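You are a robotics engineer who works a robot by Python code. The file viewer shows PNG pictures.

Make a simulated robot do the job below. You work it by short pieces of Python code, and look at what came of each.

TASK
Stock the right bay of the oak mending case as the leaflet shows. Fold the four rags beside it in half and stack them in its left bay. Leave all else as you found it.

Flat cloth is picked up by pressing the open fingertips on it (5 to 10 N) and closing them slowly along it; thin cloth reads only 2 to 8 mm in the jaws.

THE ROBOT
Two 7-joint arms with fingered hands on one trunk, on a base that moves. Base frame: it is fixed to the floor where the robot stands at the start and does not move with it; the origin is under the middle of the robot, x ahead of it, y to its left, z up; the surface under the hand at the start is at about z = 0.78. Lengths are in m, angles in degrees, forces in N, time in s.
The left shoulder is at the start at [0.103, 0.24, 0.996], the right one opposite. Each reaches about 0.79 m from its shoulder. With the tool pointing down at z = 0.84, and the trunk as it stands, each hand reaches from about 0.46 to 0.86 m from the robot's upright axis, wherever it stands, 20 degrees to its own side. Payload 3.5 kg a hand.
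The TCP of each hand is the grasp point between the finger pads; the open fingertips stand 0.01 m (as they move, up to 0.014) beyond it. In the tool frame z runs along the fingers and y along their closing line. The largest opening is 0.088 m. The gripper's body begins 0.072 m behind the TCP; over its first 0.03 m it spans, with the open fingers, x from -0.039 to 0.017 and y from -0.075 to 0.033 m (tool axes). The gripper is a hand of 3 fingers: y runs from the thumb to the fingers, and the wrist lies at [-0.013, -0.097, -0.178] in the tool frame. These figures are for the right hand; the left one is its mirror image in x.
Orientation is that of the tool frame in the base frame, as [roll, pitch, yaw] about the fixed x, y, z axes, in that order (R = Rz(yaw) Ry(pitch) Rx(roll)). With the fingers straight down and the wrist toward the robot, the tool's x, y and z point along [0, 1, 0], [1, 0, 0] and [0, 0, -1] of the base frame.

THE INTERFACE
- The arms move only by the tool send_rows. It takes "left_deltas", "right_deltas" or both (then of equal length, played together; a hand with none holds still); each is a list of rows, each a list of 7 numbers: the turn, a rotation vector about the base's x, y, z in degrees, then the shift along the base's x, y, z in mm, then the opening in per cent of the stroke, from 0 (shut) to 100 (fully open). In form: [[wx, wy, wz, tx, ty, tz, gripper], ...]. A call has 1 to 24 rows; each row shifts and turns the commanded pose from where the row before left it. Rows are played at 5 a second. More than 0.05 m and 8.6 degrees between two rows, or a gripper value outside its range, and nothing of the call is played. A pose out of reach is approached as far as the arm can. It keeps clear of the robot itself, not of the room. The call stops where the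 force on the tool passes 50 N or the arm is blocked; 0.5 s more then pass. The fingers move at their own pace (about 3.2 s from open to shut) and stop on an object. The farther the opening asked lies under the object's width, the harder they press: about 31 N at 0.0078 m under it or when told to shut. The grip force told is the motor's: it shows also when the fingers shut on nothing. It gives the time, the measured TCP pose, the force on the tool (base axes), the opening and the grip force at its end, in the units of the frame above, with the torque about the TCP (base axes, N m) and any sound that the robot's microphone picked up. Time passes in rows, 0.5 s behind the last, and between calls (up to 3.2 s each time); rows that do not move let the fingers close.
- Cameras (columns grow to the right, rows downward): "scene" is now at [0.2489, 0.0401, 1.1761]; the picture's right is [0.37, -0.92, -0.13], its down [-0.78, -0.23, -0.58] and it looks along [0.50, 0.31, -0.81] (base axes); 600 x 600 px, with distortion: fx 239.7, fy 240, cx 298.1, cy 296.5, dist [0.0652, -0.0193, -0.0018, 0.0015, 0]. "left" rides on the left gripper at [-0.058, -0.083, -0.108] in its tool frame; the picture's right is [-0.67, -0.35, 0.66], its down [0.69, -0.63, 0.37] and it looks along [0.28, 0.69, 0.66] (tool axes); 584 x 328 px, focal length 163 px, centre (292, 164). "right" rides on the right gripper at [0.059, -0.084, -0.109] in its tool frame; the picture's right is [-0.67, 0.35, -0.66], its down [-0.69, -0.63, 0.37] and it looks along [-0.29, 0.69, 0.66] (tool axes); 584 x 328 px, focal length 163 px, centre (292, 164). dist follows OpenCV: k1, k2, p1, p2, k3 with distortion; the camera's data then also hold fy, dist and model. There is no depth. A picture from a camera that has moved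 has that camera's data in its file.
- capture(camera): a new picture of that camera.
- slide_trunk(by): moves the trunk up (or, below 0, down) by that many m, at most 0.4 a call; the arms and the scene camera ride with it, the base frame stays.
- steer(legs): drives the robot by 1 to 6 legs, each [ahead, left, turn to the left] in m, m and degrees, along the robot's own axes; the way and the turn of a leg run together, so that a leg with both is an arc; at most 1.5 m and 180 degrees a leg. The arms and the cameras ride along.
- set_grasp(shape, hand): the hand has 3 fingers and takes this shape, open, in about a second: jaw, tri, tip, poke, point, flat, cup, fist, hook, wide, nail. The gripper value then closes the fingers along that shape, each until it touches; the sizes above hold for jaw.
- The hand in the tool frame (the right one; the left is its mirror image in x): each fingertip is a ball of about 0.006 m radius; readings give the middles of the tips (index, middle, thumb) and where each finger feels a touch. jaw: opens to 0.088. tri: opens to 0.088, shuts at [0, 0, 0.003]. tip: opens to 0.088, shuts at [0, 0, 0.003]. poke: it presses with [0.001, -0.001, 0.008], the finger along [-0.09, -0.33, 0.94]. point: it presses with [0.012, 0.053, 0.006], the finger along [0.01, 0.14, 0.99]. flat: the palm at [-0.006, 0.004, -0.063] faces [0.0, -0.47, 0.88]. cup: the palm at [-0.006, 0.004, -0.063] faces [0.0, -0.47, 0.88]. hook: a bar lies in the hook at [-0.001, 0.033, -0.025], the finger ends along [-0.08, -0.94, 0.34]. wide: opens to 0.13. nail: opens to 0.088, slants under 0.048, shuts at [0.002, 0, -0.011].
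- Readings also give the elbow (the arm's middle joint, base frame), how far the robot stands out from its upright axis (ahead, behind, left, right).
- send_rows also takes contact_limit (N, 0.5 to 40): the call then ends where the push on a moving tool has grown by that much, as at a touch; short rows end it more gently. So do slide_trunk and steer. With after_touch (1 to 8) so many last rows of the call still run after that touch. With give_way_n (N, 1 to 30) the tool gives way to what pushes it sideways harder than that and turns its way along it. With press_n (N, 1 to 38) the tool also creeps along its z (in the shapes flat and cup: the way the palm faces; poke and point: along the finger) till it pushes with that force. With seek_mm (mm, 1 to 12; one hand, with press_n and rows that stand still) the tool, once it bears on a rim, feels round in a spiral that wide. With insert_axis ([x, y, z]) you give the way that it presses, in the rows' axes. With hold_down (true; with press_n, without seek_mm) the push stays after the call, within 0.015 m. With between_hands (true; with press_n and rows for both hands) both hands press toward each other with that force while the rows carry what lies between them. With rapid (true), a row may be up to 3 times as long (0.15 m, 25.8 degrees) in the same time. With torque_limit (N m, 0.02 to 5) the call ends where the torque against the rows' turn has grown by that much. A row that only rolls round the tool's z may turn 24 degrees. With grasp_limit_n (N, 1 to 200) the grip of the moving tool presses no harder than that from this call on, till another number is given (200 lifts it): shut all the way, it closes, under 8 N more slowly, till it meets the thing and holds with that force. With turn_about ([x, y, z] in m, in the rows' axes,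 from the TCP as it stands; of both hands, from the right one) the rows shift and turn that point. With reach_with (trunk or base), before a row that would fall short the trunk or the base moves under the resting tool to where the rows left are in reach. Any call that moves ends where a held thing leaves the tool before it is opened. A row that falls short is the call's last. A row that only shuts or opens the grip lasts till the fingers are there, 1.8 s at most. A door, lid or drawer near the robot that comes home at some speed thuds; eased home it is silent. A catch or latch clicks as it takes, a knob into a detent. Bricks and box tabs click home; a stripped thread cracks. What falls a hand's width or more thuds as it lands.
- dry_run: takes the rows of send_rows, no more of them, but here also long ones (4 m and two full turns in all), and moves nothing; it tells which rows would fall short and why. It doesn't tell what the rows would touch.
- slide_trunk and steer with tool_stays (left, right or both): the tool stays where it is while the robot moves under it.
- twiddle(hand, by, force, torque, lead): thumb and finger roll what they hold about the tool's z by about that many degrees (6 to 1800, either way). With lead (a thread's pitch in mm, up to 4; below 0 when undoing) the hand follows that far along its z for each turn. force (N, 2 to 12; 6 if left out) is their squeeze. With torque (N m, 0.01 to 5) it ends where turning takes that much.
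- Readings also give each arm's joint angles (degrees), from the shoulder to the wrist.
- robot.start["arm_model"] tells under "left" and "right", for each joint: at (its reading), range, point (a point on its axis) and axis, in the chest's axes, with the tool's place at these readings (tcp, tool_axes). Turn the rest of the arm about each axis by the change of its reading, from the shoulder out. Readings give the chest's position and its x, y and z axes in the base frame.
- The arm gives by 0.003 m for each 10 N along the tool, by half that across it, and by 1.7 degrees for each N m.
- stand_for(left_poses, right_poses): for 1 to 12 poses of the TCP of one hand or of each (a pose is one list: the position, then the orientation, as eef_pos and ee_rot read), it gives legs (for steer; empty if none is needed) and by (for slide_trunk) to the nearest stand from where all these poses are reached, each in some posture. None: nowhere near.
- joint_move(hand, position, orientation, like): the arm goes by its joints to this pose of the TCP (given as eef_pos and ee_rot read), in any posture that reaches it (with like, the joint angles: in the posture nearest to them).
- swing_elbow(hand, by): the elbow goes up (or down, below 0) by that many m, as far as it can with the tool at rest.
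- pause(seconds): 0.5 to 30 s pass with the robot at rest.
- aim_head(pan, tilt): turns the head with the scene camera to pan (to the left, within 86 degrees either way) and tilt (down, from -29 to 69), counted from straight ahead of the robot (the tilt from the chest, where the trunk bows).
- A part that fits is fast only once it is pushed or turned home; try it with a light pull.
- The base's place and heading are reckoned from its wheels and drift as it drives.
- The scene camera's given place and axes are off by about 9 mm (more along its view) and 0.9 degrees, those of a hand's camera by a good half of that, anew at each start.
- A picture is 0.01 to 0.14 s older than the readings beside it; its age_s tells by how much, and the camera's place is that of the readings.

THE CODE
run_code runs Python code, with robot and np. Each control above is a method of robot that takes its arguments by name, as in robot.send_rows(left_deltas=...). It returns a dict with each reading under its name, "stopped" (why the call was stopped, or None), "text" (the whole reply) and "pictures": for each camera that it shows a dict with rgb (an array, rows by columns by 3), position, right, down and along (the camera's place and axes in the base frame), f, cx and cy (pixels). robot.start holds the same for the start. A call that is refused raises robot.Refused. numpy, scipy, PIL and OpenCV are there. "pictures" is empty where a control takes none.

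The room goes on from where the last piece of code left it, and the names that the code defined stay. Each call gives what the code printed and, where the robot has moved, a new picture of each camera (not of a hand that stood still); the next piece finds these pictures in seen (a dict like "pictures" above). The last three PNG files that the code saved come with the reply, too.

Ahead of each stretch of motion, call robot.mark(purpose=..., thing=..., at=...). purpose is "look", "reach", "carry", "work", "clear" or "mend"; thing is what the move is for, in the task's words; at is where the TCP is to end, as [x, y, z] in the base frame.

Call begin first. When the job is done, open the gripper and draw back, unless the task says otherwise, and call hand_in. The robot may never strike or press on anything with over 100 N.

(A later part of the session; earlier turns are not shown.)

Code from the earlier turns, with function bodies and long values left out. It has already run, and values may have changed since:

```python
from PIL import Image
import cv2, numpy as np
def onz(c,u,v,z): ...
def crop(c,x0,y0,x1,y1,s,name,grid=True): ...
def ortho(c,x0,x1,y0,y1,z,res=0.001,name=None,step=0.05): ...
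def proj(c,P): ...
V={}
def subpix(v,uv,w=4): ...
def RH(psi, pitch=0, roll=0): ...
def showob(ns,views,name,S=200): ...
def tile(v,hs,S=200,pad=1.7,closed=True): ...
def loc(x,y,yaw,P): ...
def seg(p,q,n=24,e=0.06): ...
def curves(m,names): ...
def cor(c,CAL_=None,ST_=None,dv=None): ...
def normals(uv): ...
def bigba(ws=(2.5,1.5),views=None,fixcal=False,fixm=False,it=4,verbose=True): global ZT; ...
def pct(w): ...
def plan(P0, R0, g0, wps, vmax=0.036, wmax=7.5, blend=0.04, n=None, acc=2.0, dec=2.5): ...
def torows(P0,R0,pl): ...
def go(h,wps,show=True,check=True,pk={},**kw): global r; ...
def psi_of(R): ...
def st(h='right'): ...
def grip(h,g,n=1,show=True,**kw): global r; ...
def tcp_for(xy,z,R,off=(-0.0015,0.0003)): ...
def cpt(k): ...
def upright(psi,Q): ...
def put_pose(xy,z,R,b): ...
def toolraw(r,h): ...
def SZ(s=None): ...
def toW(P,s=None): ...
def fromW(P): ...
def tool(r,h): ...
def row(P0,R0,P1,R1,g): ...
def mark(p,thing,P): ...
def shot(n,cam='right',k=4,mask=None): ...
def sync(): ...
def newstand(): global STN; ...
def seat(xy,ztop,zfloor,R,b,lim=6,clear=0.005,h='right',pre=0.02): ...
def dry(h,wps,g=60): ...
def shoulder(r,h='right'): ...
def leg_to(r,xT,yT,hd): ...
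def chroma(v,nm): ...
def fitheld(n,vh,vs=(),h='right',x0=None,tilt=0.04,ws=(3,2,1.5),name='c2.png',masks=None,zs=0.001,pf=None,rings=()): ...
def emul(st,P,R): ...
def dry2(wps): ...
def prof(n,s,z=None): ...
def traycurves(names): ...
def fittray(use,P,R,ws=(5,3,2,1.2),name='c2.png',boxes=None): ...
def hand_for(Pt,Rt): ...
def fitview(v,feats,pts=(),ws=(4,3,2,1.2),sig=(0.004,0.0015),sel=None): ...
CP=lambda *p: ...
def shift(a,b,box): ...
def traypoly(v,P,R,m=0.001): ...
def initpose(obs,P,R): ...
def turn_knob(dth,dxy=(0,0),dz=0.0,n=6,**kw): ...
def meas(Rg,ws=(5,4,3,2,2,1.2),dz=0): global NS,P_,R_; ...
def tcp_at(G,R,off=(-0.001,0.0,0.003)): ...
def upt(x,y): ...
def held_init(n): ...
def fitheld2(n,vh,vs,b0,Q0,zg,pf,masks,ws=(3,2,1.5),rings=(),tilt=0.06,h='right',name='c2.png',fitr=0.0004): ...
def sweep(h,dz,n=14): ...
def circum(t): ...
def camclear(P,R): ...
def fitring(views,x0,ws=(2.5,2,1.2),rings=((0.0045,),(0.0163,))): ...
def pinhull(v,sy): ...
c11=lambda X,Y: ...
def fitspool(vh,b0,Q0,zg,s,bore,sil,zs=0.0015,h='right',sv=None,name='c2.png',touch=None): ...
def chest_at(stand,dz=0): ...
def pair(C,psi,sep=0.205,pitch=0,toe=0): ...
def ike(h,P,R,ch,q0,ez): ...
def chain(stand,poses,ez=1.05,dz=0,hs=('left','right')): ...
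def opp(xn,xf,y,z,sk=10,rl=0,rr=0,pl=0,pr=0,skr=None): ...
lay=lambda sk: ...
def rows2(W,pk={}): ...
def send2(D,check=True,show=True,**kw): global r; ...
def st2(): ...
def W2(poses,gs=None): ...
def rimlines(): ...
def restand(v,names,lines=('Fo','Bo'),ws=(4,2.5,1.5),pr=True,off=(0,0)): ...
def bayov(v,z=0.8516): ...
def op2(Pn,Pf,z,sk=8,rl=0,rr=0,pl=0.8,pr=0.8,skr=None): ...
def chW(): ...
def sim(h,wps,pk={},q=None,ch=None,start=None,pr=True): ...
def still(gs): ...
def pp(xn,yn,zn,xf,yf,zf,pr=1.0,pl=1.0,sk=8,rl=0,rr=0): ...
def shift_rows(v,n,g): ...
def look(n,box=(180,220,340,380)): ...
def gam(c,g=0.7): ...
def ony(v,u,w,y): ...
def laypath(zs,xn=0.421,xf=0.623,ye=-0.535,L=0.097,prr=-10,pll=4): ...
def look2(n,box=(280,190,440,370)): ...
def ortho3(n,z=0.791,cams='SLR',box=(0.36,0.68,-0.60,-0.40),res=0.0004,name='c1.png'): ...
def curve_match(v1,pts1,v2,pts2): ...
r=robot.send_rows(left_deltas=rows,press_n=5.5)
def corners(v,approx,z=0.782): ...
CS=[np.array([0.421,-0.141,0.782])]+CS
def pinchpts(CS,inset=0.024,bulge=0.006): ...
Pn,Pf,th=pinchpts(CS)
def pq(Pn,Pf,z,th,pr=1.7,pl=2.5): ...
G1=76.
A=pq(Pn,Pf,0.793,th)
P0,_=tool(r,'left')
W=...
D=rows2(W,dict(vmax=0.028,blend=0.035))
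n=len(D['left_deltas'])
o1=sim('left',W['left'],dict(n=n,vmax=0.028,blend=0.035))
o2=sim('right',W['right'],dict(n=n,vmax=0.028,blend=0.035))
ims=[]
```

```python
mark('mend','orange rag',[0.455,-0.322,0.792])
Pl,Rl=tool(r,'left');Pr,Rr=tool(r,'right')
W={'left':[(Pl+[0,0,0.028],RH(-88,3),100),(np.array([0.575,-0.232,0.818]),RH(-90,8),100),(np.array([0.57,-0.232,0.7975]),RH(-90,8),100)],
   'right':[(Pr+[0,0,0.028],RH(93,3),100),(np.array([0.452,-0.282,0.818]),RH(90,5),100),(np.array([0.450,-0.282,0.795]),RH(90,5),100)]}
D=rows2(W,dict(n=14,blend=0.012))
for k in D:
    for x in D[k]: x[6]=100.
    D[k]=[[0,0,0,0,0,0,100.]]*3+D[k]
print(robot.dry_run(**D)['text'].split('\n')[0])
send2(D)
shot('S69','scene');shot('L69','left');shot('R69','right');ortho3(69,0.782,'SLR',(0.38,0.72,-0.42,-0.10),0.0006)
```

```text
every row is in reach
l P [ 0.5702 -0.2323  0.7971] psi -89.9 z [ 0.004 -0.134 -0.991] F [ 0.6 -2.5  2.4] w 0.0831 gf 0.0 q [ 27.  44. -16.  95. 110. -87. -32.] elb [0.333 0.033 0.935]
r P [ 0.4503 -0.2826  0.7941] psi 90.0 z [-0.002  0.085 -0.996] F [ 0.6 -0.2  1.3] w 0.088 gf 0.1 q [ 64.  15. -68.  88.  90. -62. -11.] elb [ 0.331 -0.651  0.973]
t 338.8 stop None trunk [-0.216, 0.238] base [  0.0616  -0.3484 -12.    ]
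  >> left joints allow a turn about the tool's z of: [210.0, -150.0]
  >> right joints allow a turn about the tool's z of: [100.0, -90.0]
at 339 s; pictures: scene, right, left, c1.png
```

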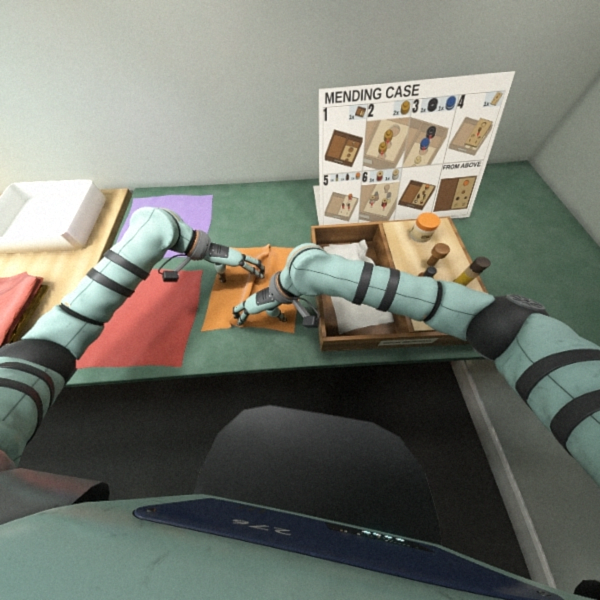

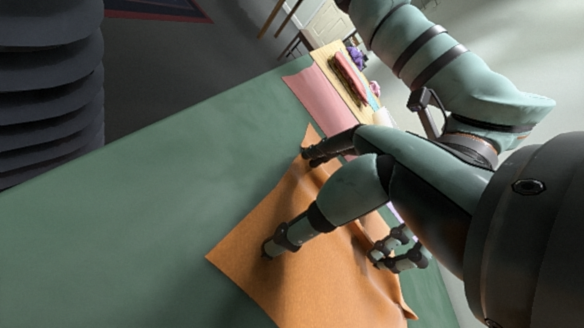

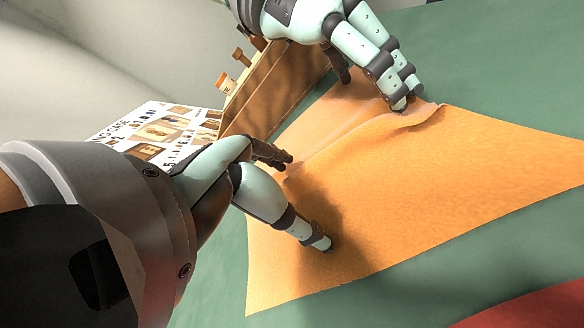

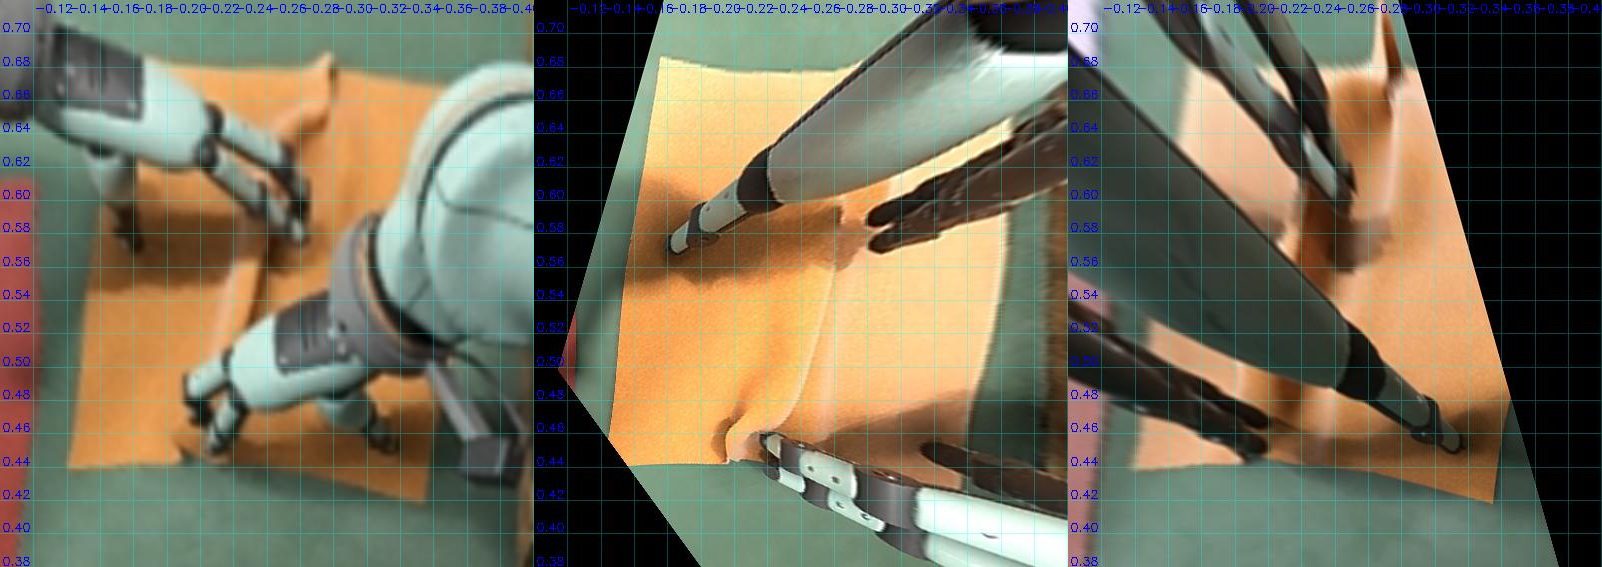

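```python
D={'left_deltas':[[0,0,0,0,0,0,100.]]*3+shift_rows([0.0,0.024,0],7,100),'right_deltas':[[0,0,0,0,0,0,100.]]*3+shift_rows([0.010,-0.034,0],7,100)}
send2(D,check=False,press_n=4.5)
shot('S70','scene');shot('L70','left');shot('R70','right');ortho3(70,0.782,'SLR',(0.38,0.72,-0.42,-0.10),0.0006)
```

```text
l P [ 0.5698 -0.2093  0.794 ] psi -89.9 z [ 0.004 -0.131 -0.991] F [-1.5 -4.2  3.4] w 0.0856 gf 0.1 q [ 26.  46. -14.  94. 112. -88. -35.] elb [0.325 0.044 0.939]
r P [ 0.459  -0.3167  0.791 ] psi 89.9 z [-0.002  0.082 -0.997] F [0.7 0.4 3.9] w 0.0859 gf 0.1 q [ 62.  20. -66.  90.  94. -63. -15.] elb [ 0.325 -0.676  0.974]
t 341.3 stop None trunk [-0.216, 0.238] base [  0.0616  -0.3484 -12.    ]
  >> left joints allow a turn about the tool's z of: [200.0, -160.0]
  >> right joints allow a turn about the tool's z of: [110.0, -110.0]
at 342 s; pictures: scene, right, left, c1.png
```

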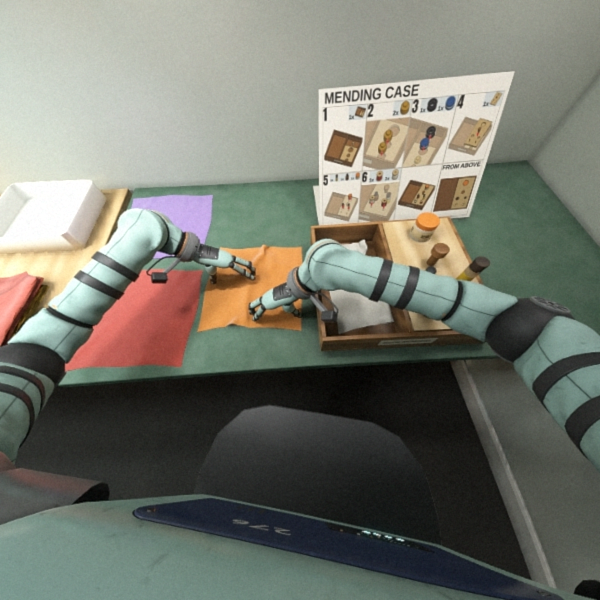

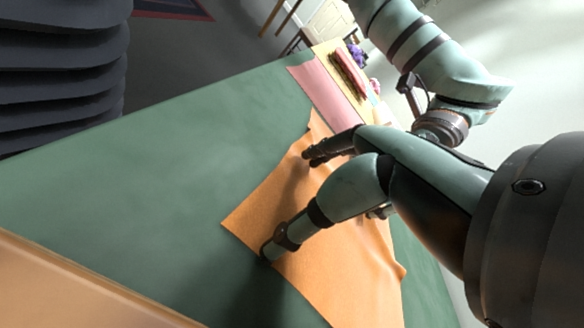

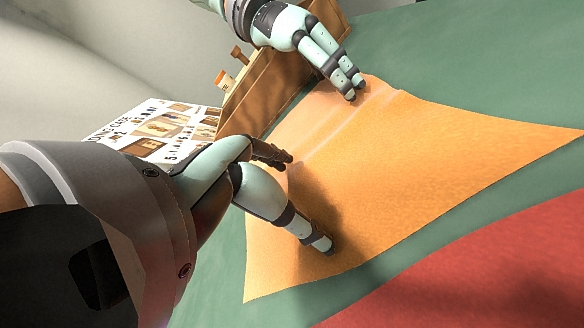

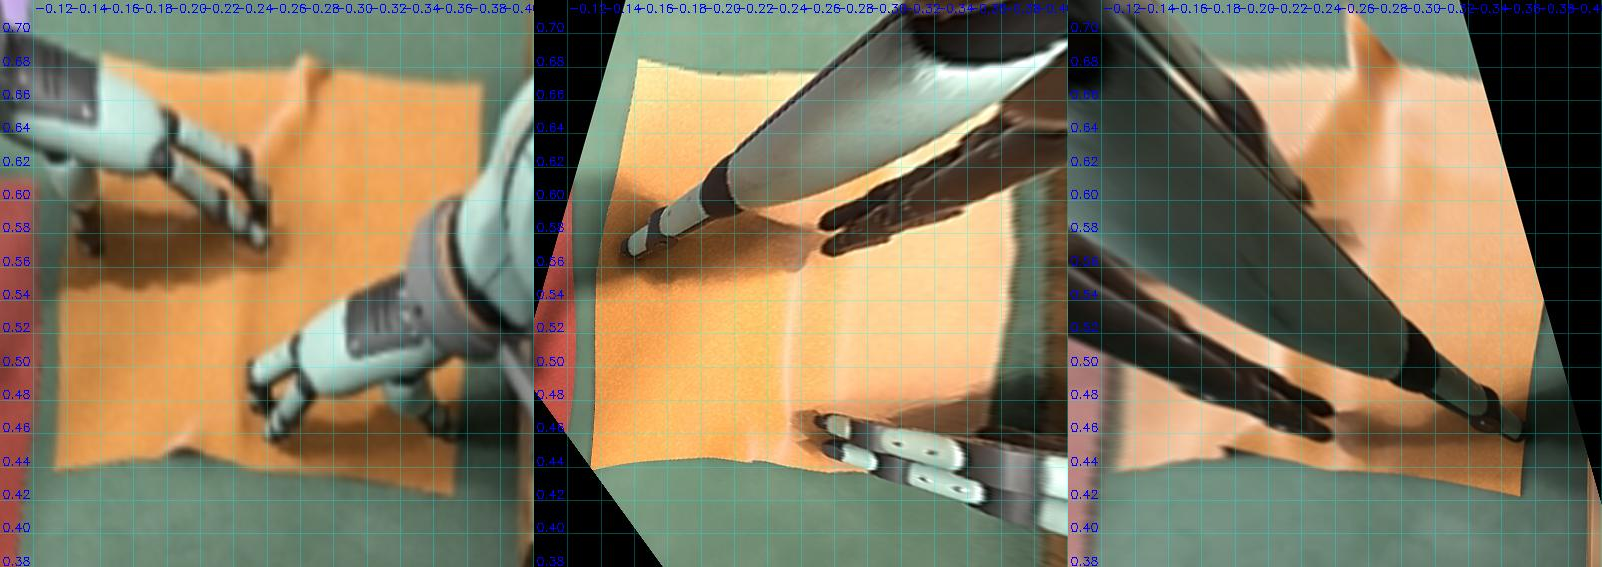

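```python
Pn,Pf,th=(0.466,-0.252),(0.653,-0.2725),-5.0
A=pq(Pn,Pf,0.792,th,1.3,1.6);GL=68.
mark('reach','orange rag',A['right'][0])
Pl,Rl=tool(r,'left');Pr,Rr=tool(r,'right')
W={'left':[(Pl+[0.004,0,0.03],RH(-91,6),95),(A['left'][0]+[0,0,0.028],A['left'][1],GL),(A['left'][0],A['left'][1],GL)],
   'right':[(Pr+[0,0.003,0.022],RH(89,3),100),(A['right'][0]+[0,0,0.022],A['right'][1],100),(A['right'][0],A['right'][1],100)]}
send2(rows2(W,dict(vmax=0.02,blend=0.015)),show=False)
mark('work','orange rag',A['right'][0])
send2({'left_deltas':[[0,0,0,0,0,0,GL]]*7,'right_deltas':[[0,0,0,0,0,0,100.]]*7},check=False,press_n=9.5)
def bottoms():
    for h in('left','right'):
        P,R=tool(r,h);T=np.array(r[h+'_fingertips'])@R.T+P;print(h,'tips',np.round(r[h+'_fingertips'],4).tolist(),'bottoms',(T[:,2]-0.006).round(4),'y',T[:,1].round(3))
bottoms();look(71,(180,200,340,360))
```

```text
l P [ 0.6528 -0.2718  0.7907] psi -95.3 z [-0.002 -0.024 -1.   ] F [-0.2 -0.5  9.4] w 0.0512 gf 1.2 q [ 49.  36. -24.  67. 110. -94. -40.] elb [ 0.415 -0.047  0.967]
r P [ 0.4666 -0.2514  0.7884] psi 85.4 z [ 0.004  0.031 -1.   ] F [ 0.1 -1.2  8.7] w 0.0859 gf 0.0 q [ 67.   8. -69.  80.  86. -62.  -5.] elb [ 0.342 -0.612  0.982]
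t 345.9 stop None trunk [-0.216, 0.238] base [  0.0616  -0.3483 -12.    ]
  >> left joints allow a turn about the tool's z of: [50.0, -120.0]
  >> right joints allow a turn about the tool's z of: [90.0, -60.0]
left tips [[-0.005, 0.0297, 0.0039], [0.0088, 0.03, 0.0031], [-0.0001, -0.0334, 0.0016]] bottoms [0.7815 0.7823 0.7823] y [-0.301 -0.303 -0.239]
right tips [[0.005, 0.0505, 0.002], [-0.0084, 0.0497, 0.0035], [-0.0003, -0.0512, -0.0018]] bottoms [0.782  0.7805 0.7826] y [-0.201 -0.202 -0.302]
at 346 s; pictures: scene, right, left, c1.png, c2.png, c3.png
```

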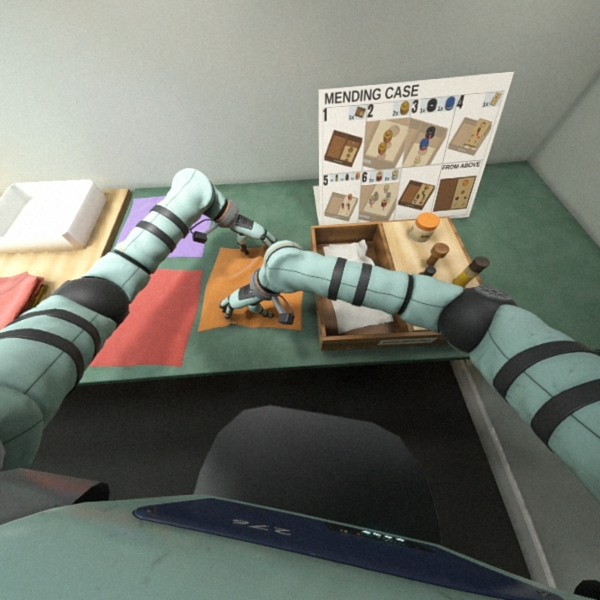

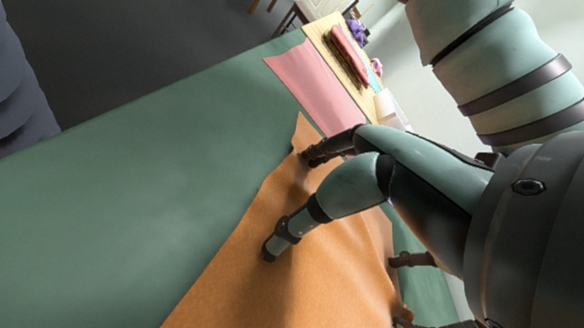

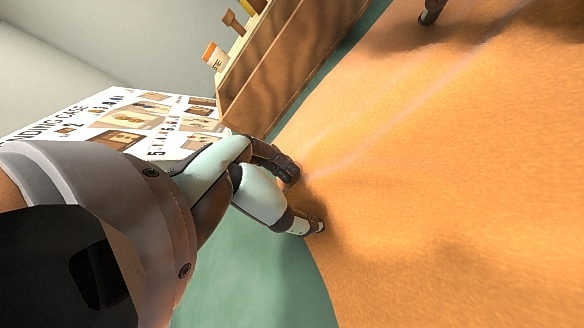

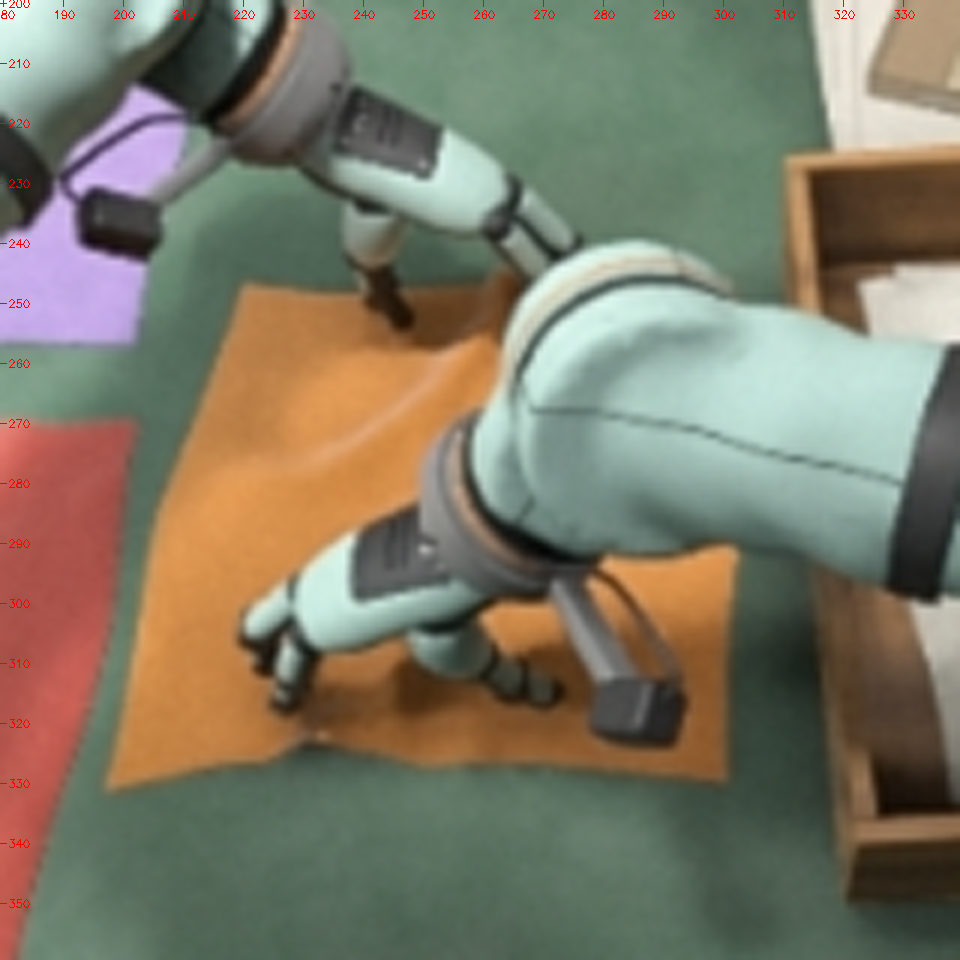

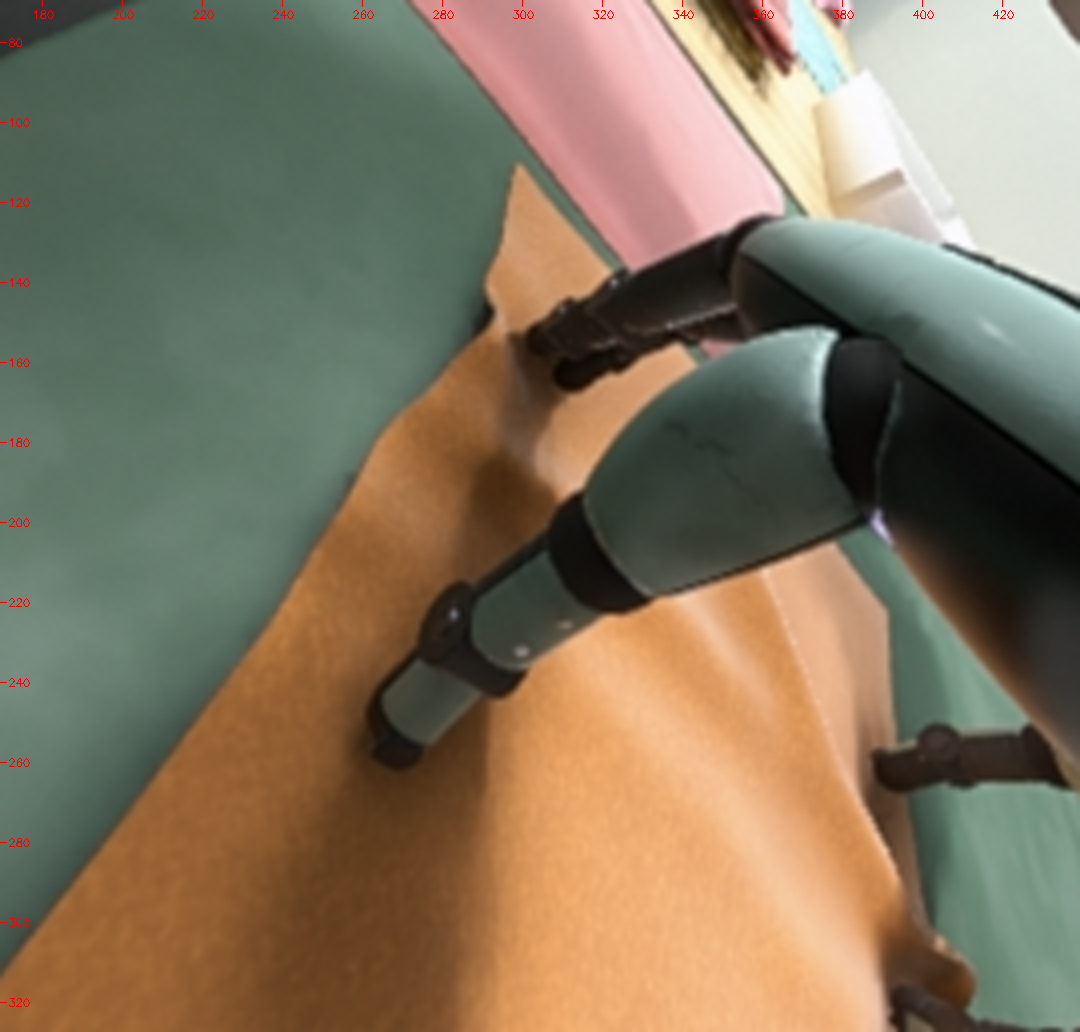

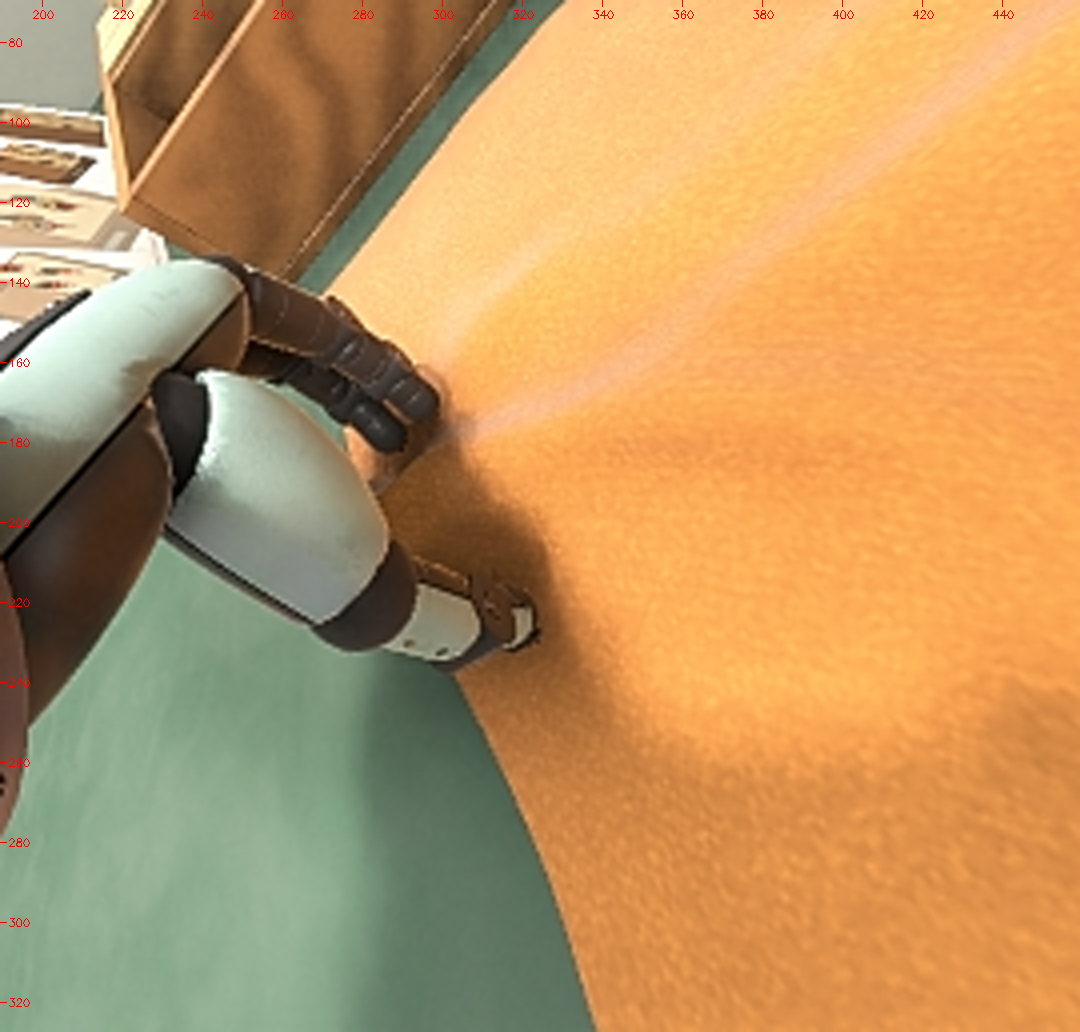

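```python
send2(still([0,0]),check=False,grasp_limit_n=16)
bottoms();look(72,(180,200,340,360));ortho3(72,0.782,'SLR',(0.38,0.72,-0.42,-0.10),0.0006)
```

```text
l P [ 0.652  -0.2732  0.7898] psi -95.4 z [-0.005 -0.035 -0.999] F [-2.2  1.7  6.5] w 0.0065 gf 16.3 q [ 48.  36. -24.  66. 110. -94. -40.] elb [ 0.414 -0.046  0.966]
r P [ 0.4665 -0.2548  0.7902] psi 84.9 z [ 0.004  0.01  -1.   ] F [-0.1 -7.8 14.6] w 0.0508 gf 15.6 q [ 68.   8. -70.  80.  86. -63.  -3.] elb [ 0.344 -0.612  0.986]
t 349.8 stop None trunk [-0.216, 0.238] base [  0.0615  -0.3485 -12.    ]
  >> left joints allow a turn about the tool's z of: [50.0, -120.0]
  >> right joints allow a turn about the tool's z of: [90.0, -60.0]
left tips [[-0.0048, 0.0076, 0.002], [0.0089, 0.0043, 0.0009], [-0.002, -0.0032, 0.0001]] bottoms [0.7821 0.783  0.7836] y [-0.28  -0.278 -0.27 ]
right tips [[0.0054, 0.0129, 0.0004], [-0.0091, 0.021, 0.0019], [-0.0015, -0.0376, 0.0031]] bottoms [0.7839 0.7826 0.7807] y [-0.241 -0.235 -0.292]
at 351 s; pictures: scene, right, left, c2.png, c3.png, c1.png
```

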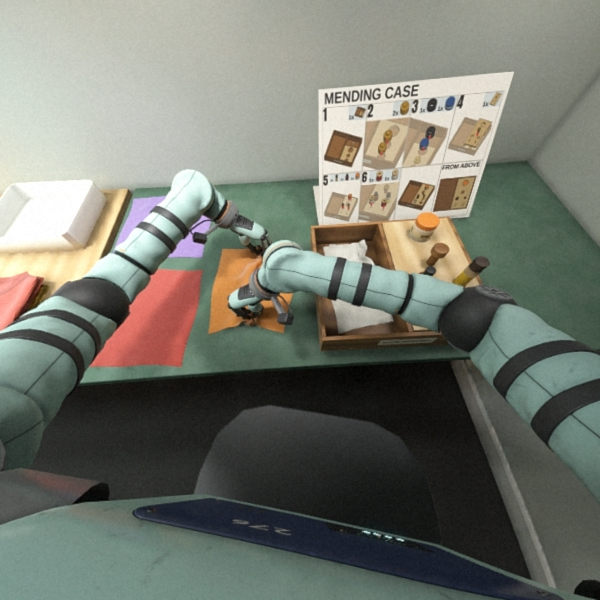

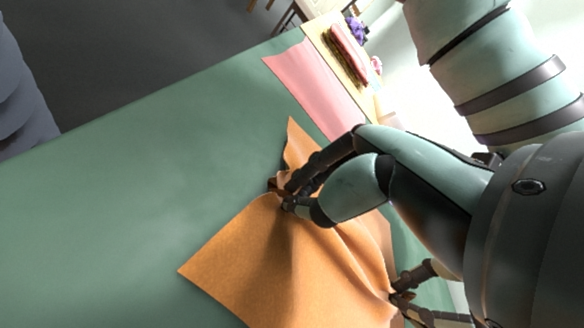

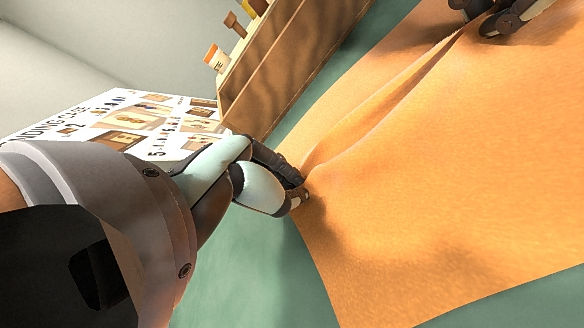

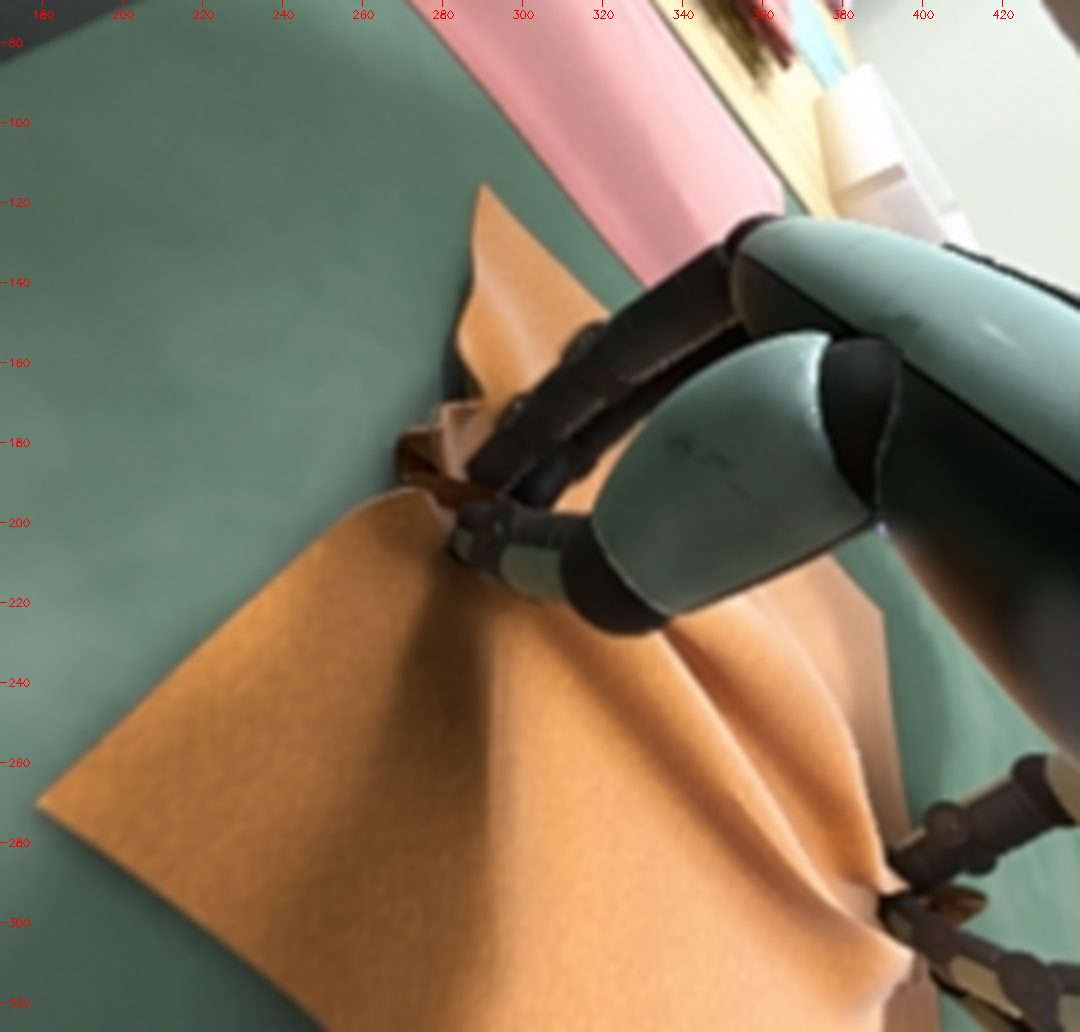

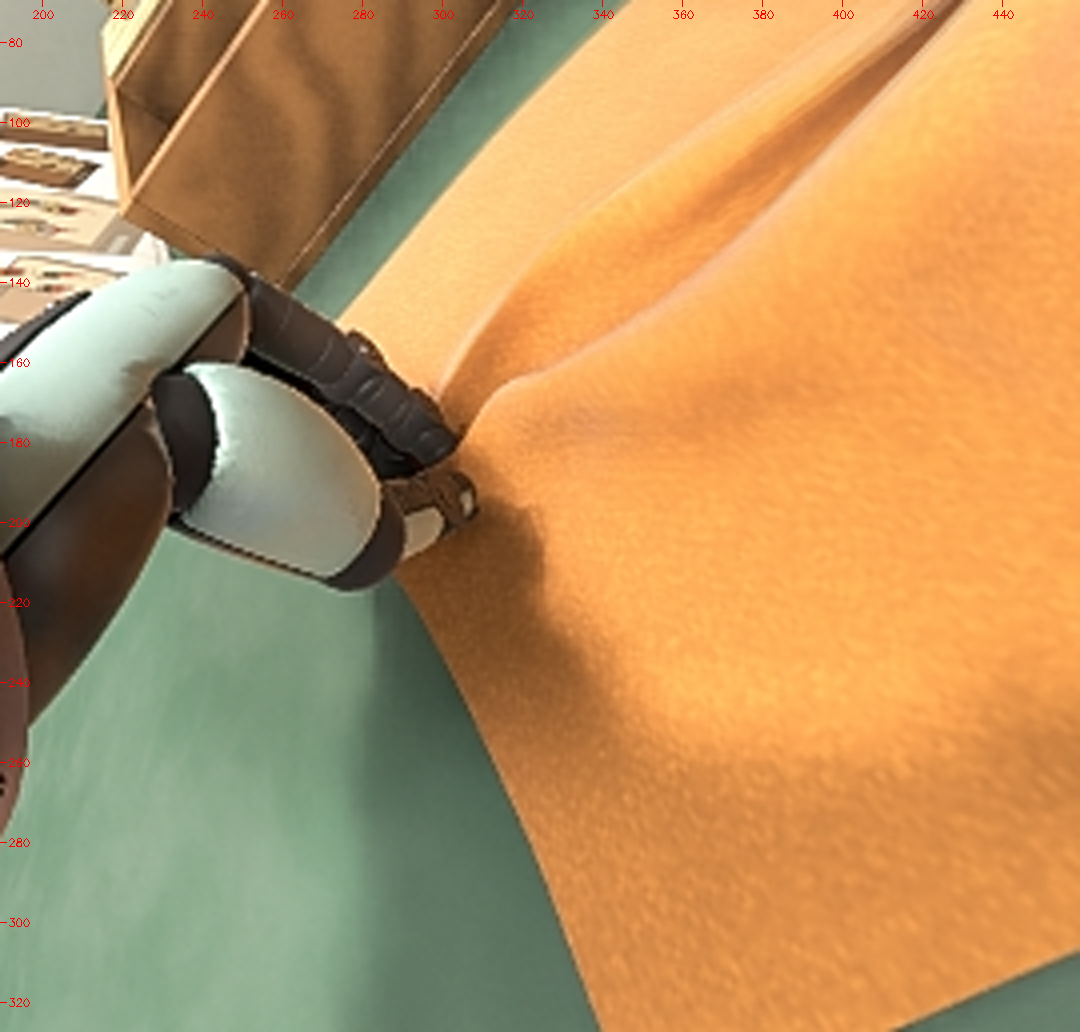

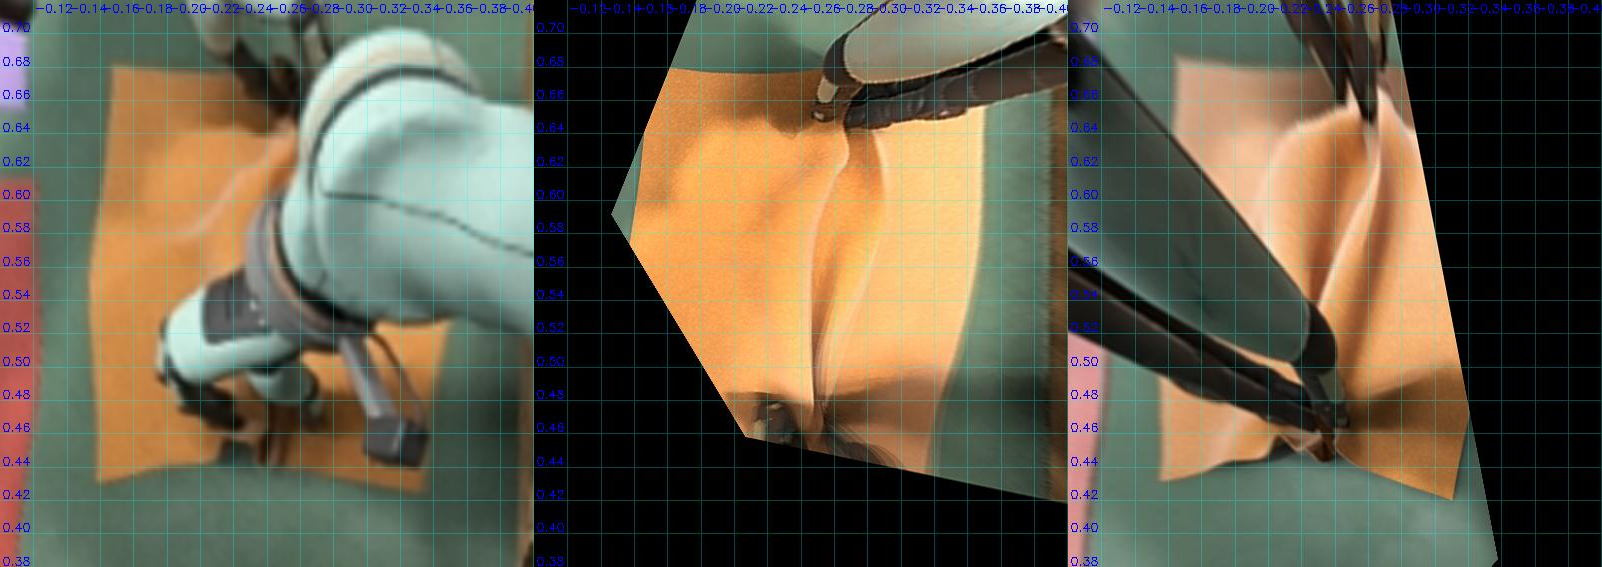

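```python
r=robot.pause(seconds=0.5);st2()
bottoms();look(73,(180,200,340,360));ortho3(73,0.782,'SLR',(0.38,0.72,-0.42,-0.10),0.0006)
crop(gam(V['R73'],0.6),245,130,430,328,6,'c2.png')
```

```text
l P [ 0.6522 -0.2729  0.7898] psi -95.4 z [-0.005 -0.038 -0.999] F [-3.  -0.6  6.7] w 0.0065 gf 15.8 q [ 48.  36. -24.  66. 110. -93. -40.] elb [ 0.414 -0.046  0.966]
r P [ 0.4664 -0.2509  0.79  ] psi 84.9 z [ 0.004  0.028 -1.   ] F [ 3.3 -0.4 12.4] w 0.0019 gf 16.2 q [ 68.   8. -69.  80.  86. -62.  -4.] elb [ 0.342 -0.612  0.984]
t 351.9 stop None trunk [-0.216, 0.238] base [  0.0616  -0.3483 -12.    ]
left tips [[-0.0048, 0.0076, 0.002], [0.0089, 0.0043, 0.0009], [-0.002, -0.0032, 0.0001]] bottoms [0.7821 0.7831 0.7836] y [-0.28  -0.278 -0.27 ]
right tips [[0.0048, -0.0025, 0.002], [-0.0099, 0.0001, 0.0018], [-0.0013, -0.014, 0.0021]] bottoms [0.7819 0.7822 0.7815] y [-0.253 -0.252 -0.265]
at 352 s; pictures: scene, right, c3.png, c1.png, c2.png
```

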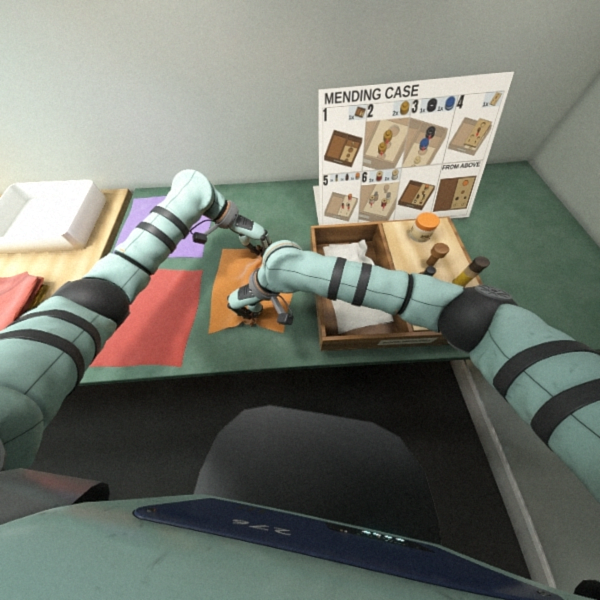

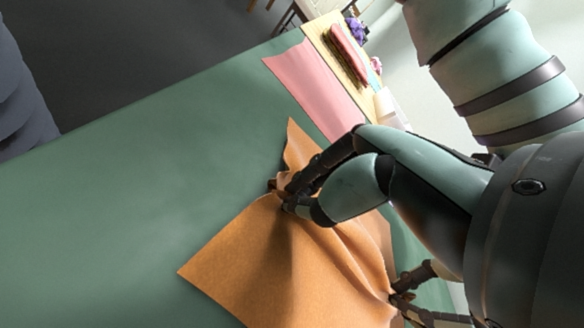

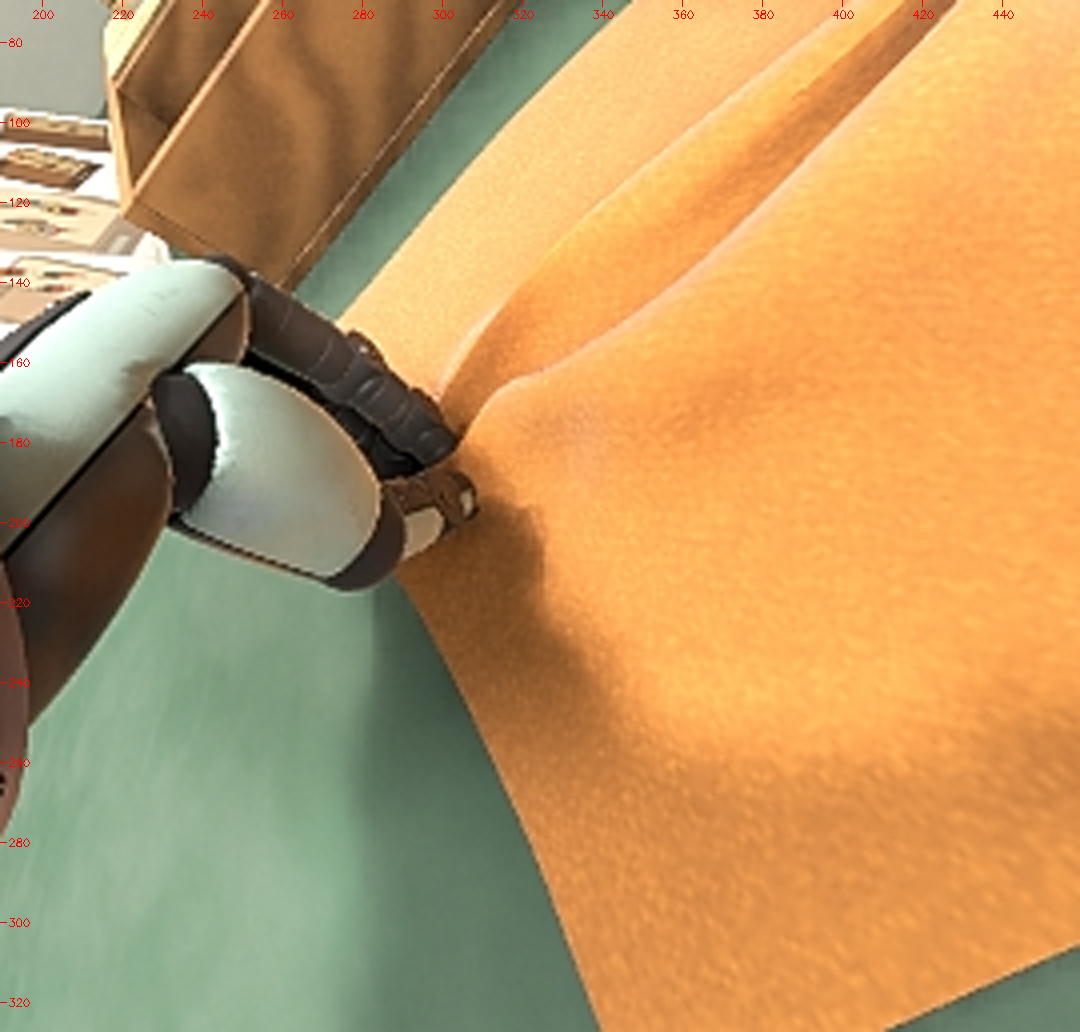

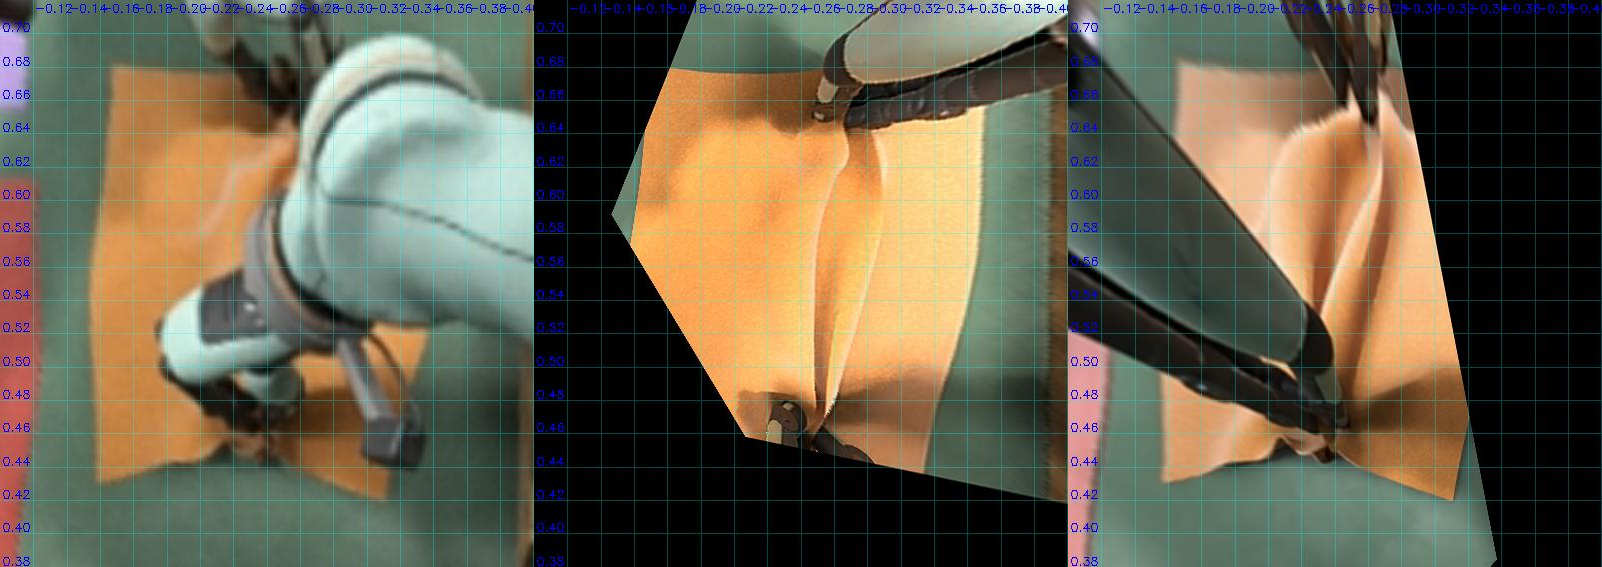

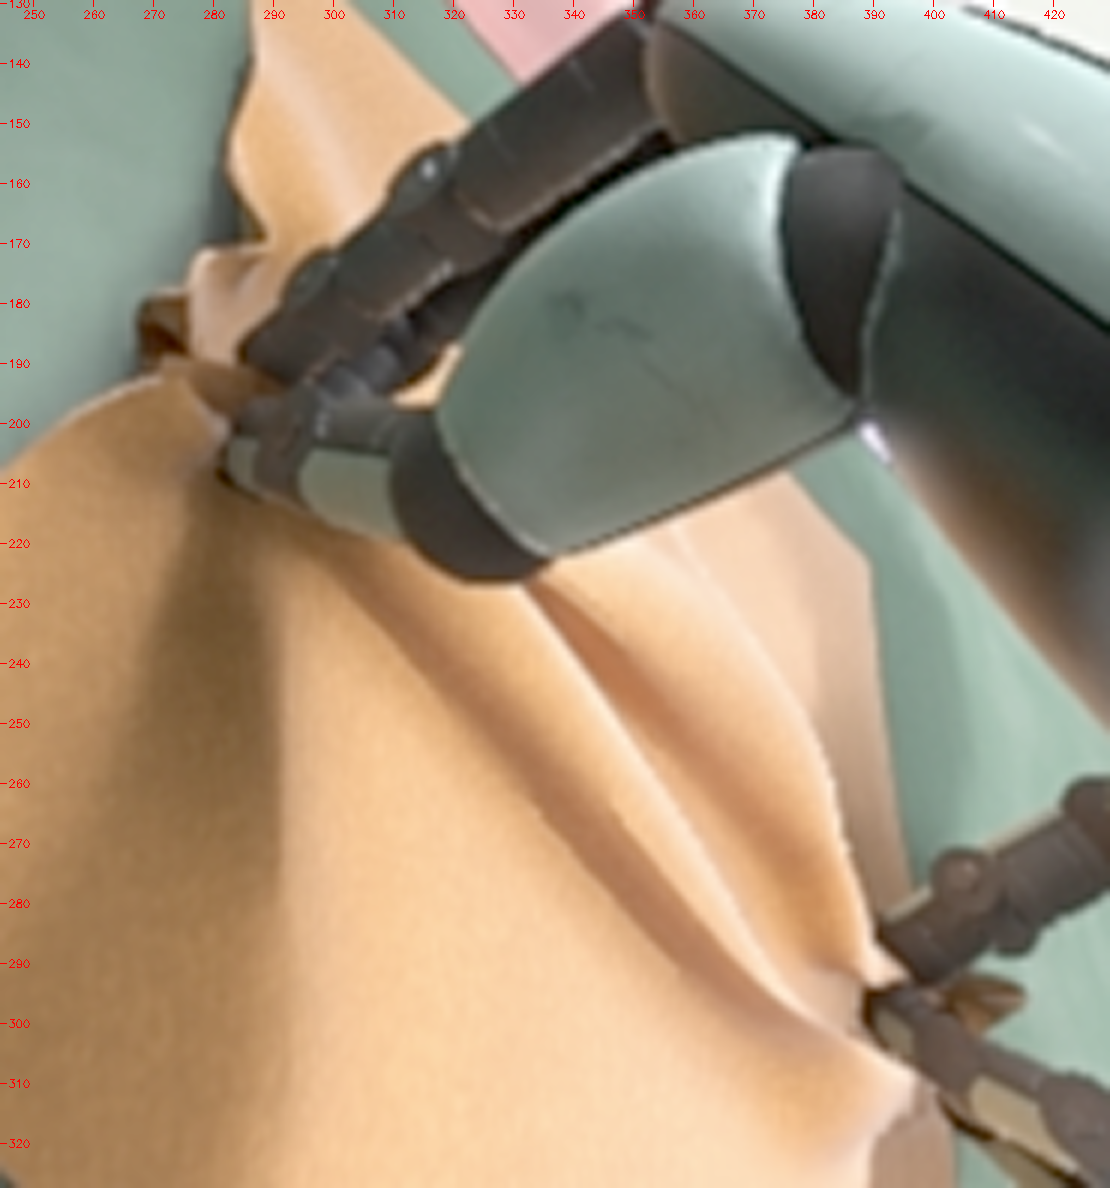

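```python
mark('work','orange rag',[0.44,-0.28,0.935])
Pl,Rl=tool(r,'left');Pr,Rr=tool(r,'right')
W={'left':[(Pl+[0,0,0.07],RH(-95,1.5),0),(np.array([0.642,-0.285,0.935]),RH(-90,1),0)],
   'right':[(Pr+[0,0,0.07],RH(85,1.3),0),(np.array([0.450,-0.278,0.935]),RH(90,0),0)]}
send2(rows2(W,dict(vmax=0.022,acc=4,blend=0.03)))
bottoms()
shot('S74','scene',2);shot('L74','left',2);shot('R74','right',2)
crop(gam(V['R74']),200,150,430,328,5,'c1.png');crop(V['L74'],270,0,584,290,4,'c2.png');crop(gam(V['S74']),200,200,330,360,6,'c3.png')
```

```text
l P [ 0.6427 -0.2842  0.9322] psi -89.7 z [-0.002 -0.014 -1.   ] F [ 0.4 -0.1  0.2] w 0.005 gf 16.0 q [ 57.  47. -26.  85. 118. -99. -12.] elb [ 0.436 -0.013  1.028]
r P [ 0.4505 -0.2785  0.9302] psi 90.3 z [-0.002  0.003 -1.   ] F [ 0.4 -0.1  0.3] w 0.0 gf 15.9 q [ 82.  18. -63.  97. 104. -75.   8.] elb [ 0.375 -0.648  1.067]
t 355.0 stop None trunk [-0.216, 0.238] base [  0.0616  -0.3484 -12.    ]
  >> left joints allow a turn about the tool's z of: [60.0, -130.0]
  >> right joints allow a turn about the tool's z of: [110.0, -90.0]
left tips [[-0.0032, 0.0094, 0.004], [0.0082, 0.0044, 0.002], [-0.0008, -0.0027, 0.001]] bottoms [0.9223 0.9242 0.9252] y [-0.294 -0.289 -0.282]
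right tips [[0.0048, -0.0025, 0.002], [-0.0099, -0.0032, 0.0037], [-0.0013, -0.014, 0.0021]] bottoms [0.9222 0.9205 0.922 ] y [-0.281 -0.282 -0.292]
at 356 s; pictures: scene, right, left, c1.png, c2.png, c3.png
```

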